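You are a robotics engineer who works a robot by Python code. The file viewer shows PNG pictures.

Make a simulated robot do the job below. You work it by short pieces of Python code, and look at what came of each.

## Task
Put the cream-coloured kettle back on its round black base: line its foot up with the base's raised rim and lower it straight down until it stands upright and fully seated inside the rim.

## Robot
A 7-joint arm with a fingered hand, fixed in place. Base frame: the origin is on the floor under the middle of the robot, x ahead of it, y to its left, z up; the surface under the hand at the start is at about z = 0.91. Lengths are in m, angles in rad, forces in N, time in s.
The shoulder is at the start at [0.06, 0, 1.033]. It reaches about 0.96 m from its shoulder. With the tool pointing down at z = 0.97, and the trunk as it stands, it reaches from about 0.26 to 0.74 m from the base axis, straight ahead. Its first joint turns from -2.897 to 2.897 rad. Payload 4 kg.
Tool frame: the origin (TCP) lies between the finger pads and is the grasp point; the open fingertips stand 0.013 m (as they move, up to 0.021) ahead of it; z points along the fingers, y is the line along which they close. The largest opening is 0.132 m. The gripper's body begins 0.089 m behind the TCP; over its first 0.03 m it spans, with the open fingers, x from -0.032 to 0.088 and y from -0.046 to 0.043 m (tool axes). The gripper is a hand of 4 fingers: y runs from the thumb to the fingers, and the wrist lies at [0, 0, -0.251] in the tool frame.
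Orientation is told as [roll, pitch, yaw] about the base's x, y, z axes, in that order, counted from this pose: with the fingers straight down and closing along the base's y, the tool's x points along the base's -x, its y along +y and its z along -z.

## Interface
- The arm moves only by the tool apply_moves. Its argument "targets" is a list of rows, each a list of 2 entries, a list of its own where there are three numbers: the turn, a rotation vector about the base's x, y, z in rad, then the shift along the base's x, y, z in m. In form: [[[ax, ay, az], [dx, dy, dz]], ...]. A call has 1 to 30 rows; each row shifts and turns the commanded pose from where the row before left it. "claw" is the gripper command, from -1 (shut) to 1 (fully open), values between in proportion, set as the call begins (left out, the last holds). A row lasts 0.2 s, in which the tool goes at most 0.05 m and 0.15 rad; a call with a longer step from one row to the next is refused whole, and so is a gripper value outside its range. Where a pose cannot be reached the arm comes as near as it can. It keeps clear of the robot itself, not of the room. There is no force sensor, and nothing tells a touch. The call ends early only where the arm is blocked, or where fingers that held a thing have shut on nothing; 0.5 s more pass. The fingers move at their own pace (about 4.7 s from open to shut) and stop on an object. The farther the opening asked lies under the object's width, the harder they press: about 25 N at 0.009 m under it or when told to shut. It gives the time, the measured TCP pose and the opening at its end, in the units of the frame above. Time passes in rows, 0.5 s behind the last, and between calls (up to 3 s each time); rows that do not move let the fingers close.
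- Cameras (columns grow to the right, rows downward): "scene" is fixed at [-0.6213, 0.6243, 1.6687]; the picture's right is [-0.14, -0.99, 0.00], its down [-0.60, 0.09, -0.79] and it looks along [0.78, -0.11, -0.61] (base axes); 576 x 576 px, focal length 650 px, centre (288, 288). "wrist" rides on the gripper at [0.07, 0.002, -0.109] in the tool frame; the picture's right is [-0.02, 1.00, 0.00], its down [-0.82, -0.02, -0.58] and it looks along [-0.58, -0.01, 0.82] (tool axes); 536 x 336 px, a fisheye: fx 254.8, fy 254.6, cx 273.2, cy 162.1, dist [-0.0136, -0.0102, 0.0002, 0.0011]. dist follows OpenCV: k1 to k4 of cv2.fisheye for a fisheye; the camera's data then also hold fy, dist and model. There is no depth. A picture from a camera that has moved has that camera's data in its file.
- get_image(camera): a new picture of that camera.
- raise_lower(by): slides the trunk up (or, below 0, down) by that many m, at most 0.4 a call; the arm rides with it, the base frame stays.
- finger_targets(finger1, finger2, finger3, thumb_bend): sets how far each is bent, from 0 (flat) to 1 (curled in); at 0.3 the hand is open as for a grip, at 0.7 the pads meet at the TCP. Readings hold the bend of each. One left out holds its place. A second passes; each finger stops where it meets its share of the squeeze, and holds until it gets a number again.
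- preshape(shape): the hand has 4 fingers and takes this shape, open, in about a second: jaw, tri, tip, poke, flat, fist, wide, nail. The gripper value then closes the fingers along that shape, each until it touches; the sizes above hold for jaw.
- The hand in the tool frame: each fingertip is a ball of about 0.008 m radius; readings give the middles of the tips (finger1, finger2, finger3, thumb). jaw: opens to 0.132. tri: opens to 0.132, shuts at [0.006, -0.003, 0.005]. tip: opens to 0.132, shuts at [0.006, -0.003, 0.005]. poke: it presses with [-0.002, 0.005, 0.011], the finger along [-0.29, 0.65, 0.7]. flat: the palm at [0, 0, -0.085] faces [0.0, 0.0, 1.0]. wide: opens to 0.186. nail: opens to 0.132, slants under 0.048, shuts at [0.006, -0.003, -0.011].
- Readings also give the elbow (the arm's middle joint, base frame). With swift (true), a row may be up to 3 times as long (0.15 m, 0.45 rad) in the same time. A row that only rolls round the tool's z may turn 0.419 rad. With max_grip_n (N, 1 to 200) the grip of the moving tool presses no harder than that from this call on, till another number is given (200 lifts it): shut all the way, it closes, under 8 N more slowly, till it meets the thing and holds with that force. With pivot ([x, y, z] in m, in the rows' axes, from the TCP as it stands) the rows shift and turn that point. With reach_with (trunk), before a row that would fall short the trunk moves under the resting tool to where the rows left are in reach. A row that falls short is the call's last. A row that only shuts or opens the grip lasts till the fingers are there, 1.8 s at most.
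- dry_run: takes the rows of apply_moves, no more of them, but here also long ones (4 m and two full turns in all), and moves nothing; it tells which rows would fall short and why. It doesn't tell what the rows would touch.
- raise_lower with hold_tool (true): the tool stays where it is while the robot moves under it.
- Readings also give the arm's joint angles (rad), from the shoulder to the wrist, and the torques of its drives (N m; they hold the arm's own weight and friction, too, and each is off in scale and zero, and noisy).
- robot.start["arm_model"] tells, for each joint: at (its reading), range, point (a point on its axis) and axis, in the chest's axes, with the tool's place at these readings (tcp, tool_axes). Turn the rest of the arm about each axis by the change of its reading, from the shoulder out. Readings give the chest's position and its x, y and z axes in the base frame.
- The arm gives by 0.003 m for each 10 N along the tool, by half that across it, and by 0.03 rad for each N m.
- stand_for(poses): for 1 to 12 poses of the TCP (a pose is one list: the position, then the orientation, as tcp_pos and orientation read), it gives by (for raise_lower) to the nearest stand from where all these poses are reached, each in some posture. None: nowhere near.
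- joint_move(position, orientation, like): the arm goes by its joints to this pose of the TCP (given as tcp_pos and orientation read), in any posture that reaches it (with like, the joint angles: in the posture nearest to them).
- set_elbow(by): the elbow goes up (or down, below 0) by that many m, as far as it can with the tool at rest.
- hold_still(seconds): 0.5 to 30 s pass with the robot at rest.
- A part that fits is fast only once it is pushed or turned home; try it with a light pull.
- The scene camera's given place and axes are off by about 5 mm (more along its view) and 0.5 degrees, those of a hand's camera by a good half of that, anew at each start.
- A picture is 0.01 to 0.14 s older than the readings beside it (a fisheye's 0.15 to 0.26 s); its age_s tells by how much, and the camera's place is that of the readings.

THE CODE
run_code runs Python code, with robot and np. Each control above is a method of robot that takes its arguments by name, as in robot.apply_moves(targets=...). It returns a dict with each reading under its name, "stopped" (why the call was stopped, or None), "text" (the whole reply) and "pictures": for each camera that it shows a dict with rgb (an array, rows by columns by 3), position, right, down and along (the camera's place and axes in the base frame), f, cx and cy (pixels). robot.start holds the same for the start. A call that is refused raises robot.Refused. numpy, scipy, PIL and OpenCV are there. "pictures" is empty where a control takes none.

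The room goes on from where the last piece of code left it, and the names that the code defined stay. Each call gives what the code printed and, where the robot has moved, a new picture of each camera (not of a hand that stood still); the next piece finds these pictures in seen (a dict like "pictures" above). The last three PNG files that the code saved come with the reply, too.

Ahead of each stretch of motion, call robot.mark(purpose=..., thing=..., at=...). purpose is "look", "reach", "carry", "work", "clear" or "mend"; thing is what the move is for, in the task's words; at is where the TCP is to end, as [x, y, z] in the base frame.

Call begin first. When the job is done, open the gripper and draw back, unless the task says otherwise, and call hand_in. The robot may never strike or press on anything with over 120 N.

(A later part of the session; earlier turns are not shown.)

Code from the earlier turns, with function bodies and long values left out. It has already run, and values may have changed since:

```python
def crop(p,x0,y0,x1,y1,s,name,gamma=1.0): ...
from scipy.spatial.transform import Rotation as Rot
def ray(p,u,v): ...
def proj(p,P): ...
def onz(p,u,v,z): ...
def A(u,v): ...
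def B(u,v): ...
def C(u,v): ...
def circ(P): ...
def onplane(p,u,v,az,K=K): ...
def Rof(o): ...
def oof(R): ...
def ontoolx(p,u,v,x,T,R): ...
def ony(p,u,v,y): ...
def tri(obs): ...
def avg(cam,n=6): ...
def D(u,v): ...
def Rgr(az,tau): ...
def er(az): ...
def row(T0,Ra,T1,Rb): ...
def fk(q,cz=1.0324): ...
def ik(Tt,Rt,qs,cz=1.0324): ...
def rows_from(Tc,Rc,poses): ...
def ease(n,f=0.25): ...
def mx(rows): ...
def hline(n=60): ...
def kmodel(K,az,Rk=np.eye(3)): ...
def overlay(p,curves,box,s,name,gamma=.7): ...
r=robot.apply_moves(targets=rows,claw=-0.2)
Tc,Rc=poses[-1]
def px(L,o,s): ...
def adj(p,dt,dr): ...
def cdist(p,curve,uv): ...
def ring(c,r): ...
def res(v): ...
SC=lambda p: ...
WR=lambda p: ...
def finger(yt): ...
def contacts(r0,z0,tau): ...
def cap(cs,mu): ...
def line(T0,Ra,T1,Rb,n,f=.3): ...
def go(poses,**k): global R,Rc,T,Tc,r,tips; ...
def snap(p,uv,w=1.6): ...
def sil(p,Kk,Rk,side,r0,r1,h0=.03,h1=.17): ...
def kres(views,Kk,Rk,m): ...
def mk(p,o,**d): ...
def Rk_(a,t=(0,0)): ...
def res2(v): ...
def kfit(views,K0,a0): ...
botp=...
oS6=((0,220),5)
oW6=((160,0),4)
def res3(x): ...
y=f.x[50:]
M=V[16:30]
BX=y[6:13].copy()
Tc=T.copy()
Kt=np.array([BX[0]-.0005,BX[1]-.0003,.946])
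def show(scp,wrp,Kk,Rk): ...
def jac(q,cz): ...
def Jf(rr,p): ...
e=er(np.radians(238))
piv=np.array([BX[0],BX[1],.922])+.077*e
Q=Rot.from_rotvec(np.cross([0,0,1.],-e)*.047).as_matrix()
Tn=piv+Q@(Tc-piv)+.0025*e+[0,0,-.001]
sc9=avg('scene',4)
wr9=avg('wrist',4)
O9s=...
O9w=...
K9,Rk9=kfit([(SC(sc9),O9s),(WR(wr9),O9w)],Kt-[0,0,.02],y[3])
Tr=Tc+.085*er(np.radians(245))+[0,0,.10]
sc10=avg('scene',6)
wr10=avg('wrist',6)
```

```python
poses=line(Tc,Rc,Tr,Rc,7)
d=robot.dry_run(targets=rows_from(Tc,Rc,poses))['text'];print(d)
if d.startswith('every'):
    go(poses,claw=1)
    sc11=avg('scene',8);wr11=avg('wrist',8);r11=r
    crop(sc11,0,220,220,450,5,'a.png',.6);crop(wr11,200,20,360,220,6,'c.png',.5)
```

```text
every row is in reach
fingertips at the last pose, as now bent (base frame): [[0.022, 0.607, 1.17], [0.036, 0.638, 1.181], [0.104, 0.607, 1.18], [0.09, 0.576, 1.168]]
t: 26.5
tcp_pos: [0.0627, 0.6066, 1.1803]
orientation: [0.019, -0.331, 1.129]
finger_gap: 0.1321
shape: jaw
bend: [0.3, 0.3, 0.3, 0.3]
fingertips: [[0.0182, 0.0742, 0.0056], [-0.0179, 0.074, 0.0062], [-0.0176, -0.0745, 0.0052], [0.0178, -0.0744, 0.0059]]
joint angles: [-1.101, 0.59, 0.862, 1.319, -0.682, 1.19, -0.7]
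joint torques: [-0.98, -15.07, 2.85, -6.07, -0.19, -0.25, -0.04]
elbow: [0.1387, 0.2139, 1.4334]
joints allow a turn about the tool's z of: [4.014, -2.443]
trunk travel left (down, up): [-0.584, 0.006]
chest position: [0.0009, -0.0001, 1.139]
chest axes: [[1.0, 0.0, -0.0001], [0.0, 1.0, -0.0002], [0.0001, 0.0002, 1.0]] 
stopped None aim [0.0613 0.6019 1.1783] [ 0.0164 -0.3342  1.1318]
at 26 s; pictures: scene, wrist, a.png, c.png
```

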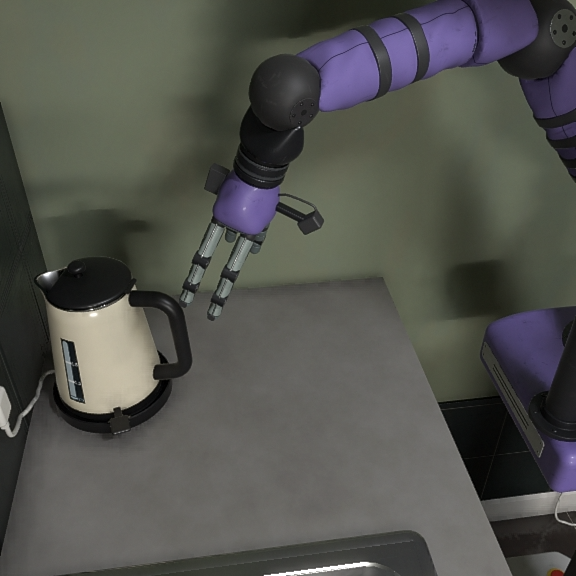

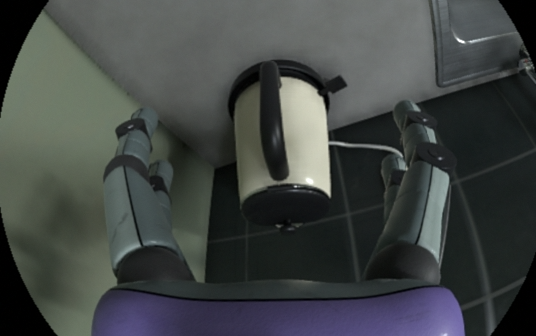

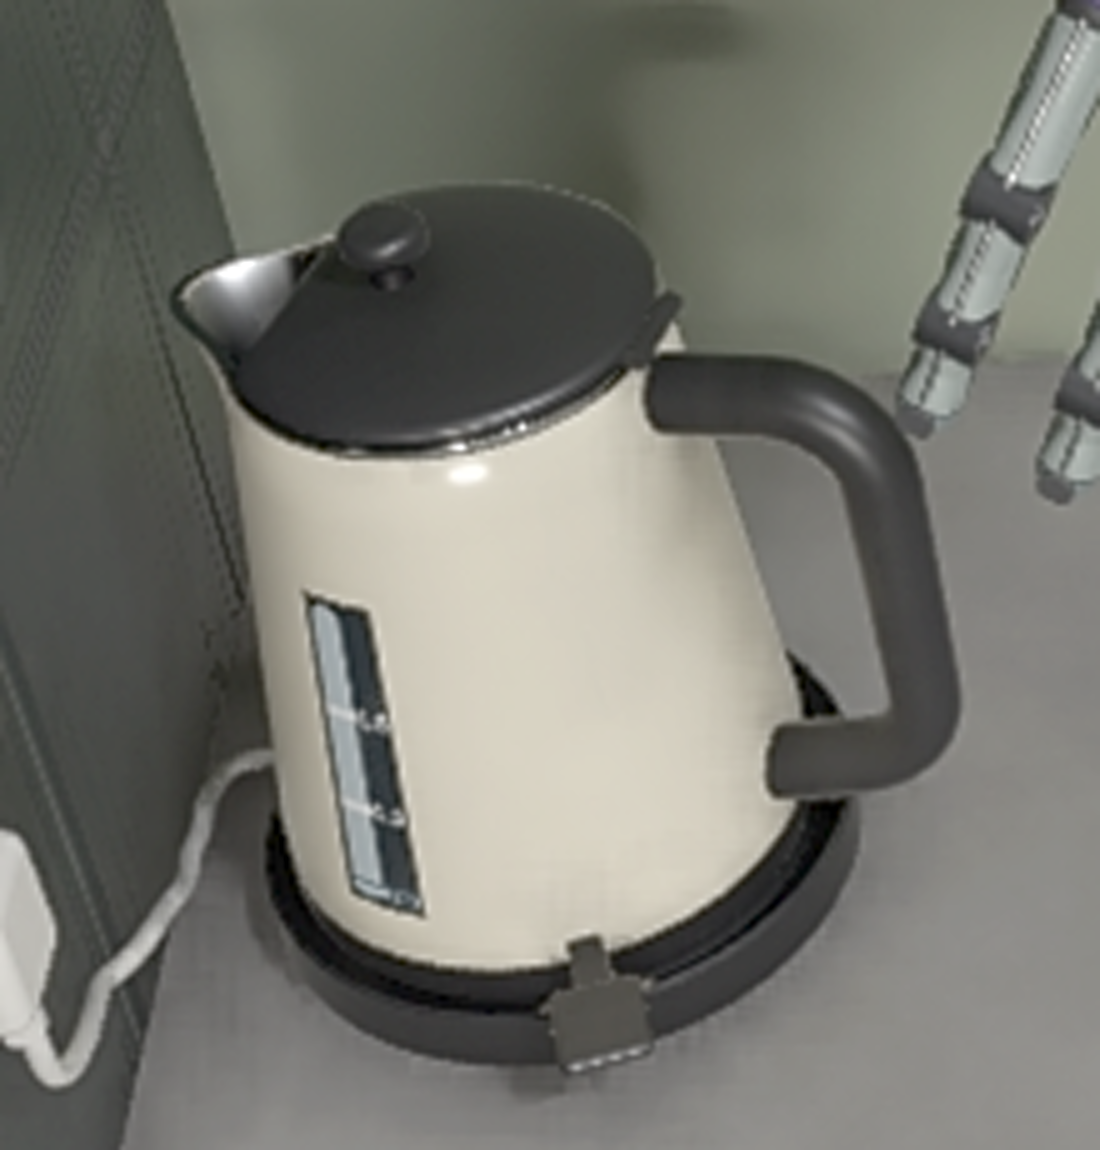

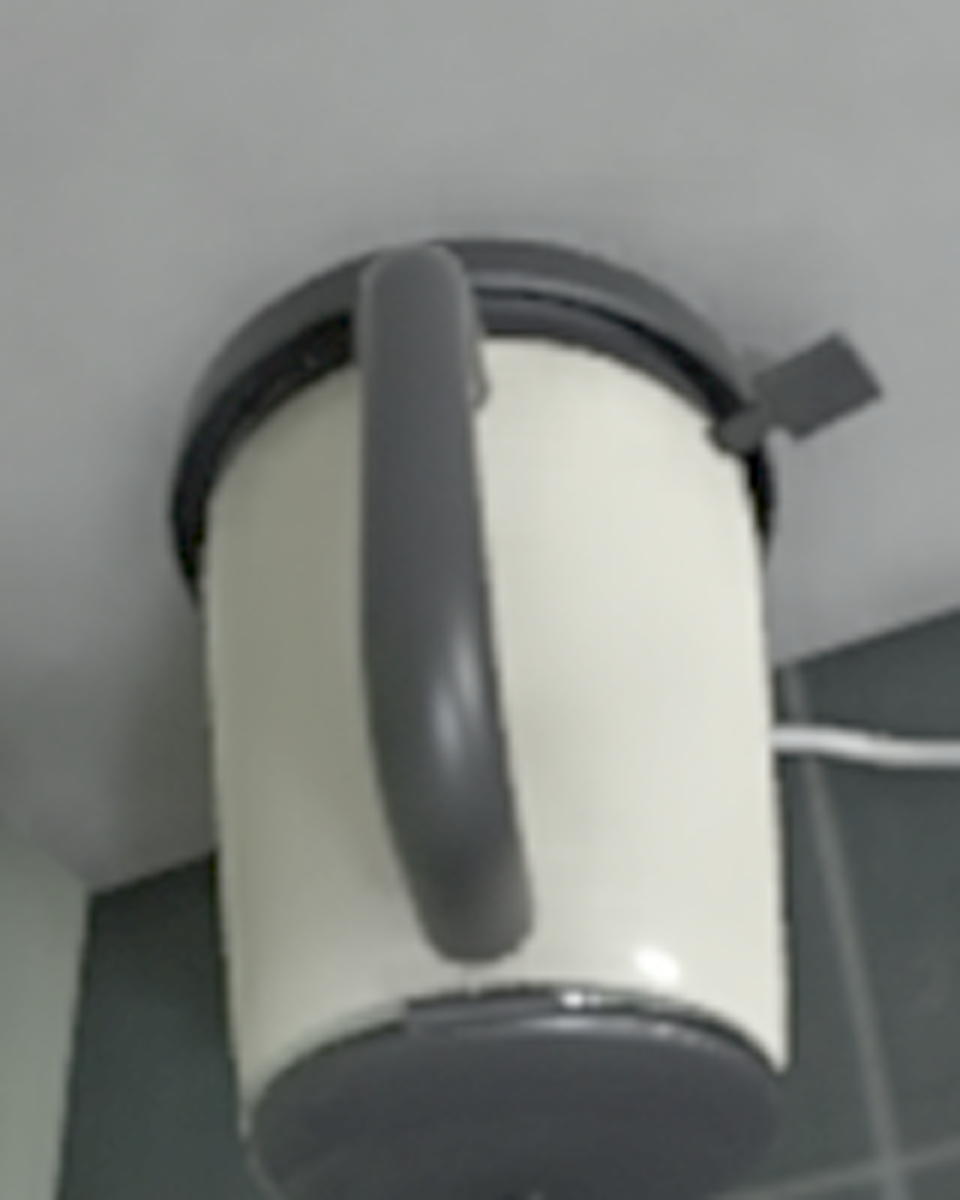

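```python
oW11=((200,20),6)
O11s=mk(sc11,oS6,band=[(325,908),(365,940),(425,963),(485,970),(535,968),(635,942),(700,907),(760,855)],lid=[(260,421),(315,449),(385,459),(555,420),(610,383),(460,181),(540,185),(605,208),(648,252)],sm_=[(238,480),(256,620),(272,730)],sp_=[(722,470),(754,570),(775,635)],knob=[(384,238)])
O11w=mk(wr11,oW11,band=[(235,455),(280,408),(330,373),(510,337),(570,347),(630,370),(685,405)],sp_=[(207,660),(215,800),(225,930),(234,1030)],sm_=[(766,600),(772,700),(779,850),(785,1000)],lid=[(300,1042),(360,1009),(620,989),(690,1003),(740,1028)],lev=[(840,332)])
kfit([(SC(sc11),O11s),(WR(wr11),O11w)],K9,y[3]);print('base',BX)
print('base edge shift px',np.abs(snap(sc11,botp[[1,2,3,6,7,8]])-botp[[1,2,3,6,7,8]]).max())
```

```text
kettle [0.1399 0.7935 0.9265] az 246.772494331723 tilt xy [ 0.2754 -0.336 ] res [ 0.8  0.3  0.8  0.1  0.6  0.1  0.3 -0.3  0.4 -0.5 -0.6 -0.8  2.1 -2.7 -1.4  1.3  3.1 -0.6 -1.  -1.4  0.9  0.6 -0.2  1.7 -2.2  0.6  0.4 -0.3  0.3  0.4 -0.2 -0.9  1.   0.6 -0.5 -0.2  1.   1.2  0.4
 -0.5 -0.7 -1.4 -0.7 -0.1  0.9  1.5 -1.6]
base [0.1401 0.7899 0.0885 0.9302 0.089  0.9214 0.0798]
base edge shift px 0.5344222132613936
at 26 s; pictures: none, as the robot has not moved
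```

Request:
hand_in()

```text
Handed in.
```

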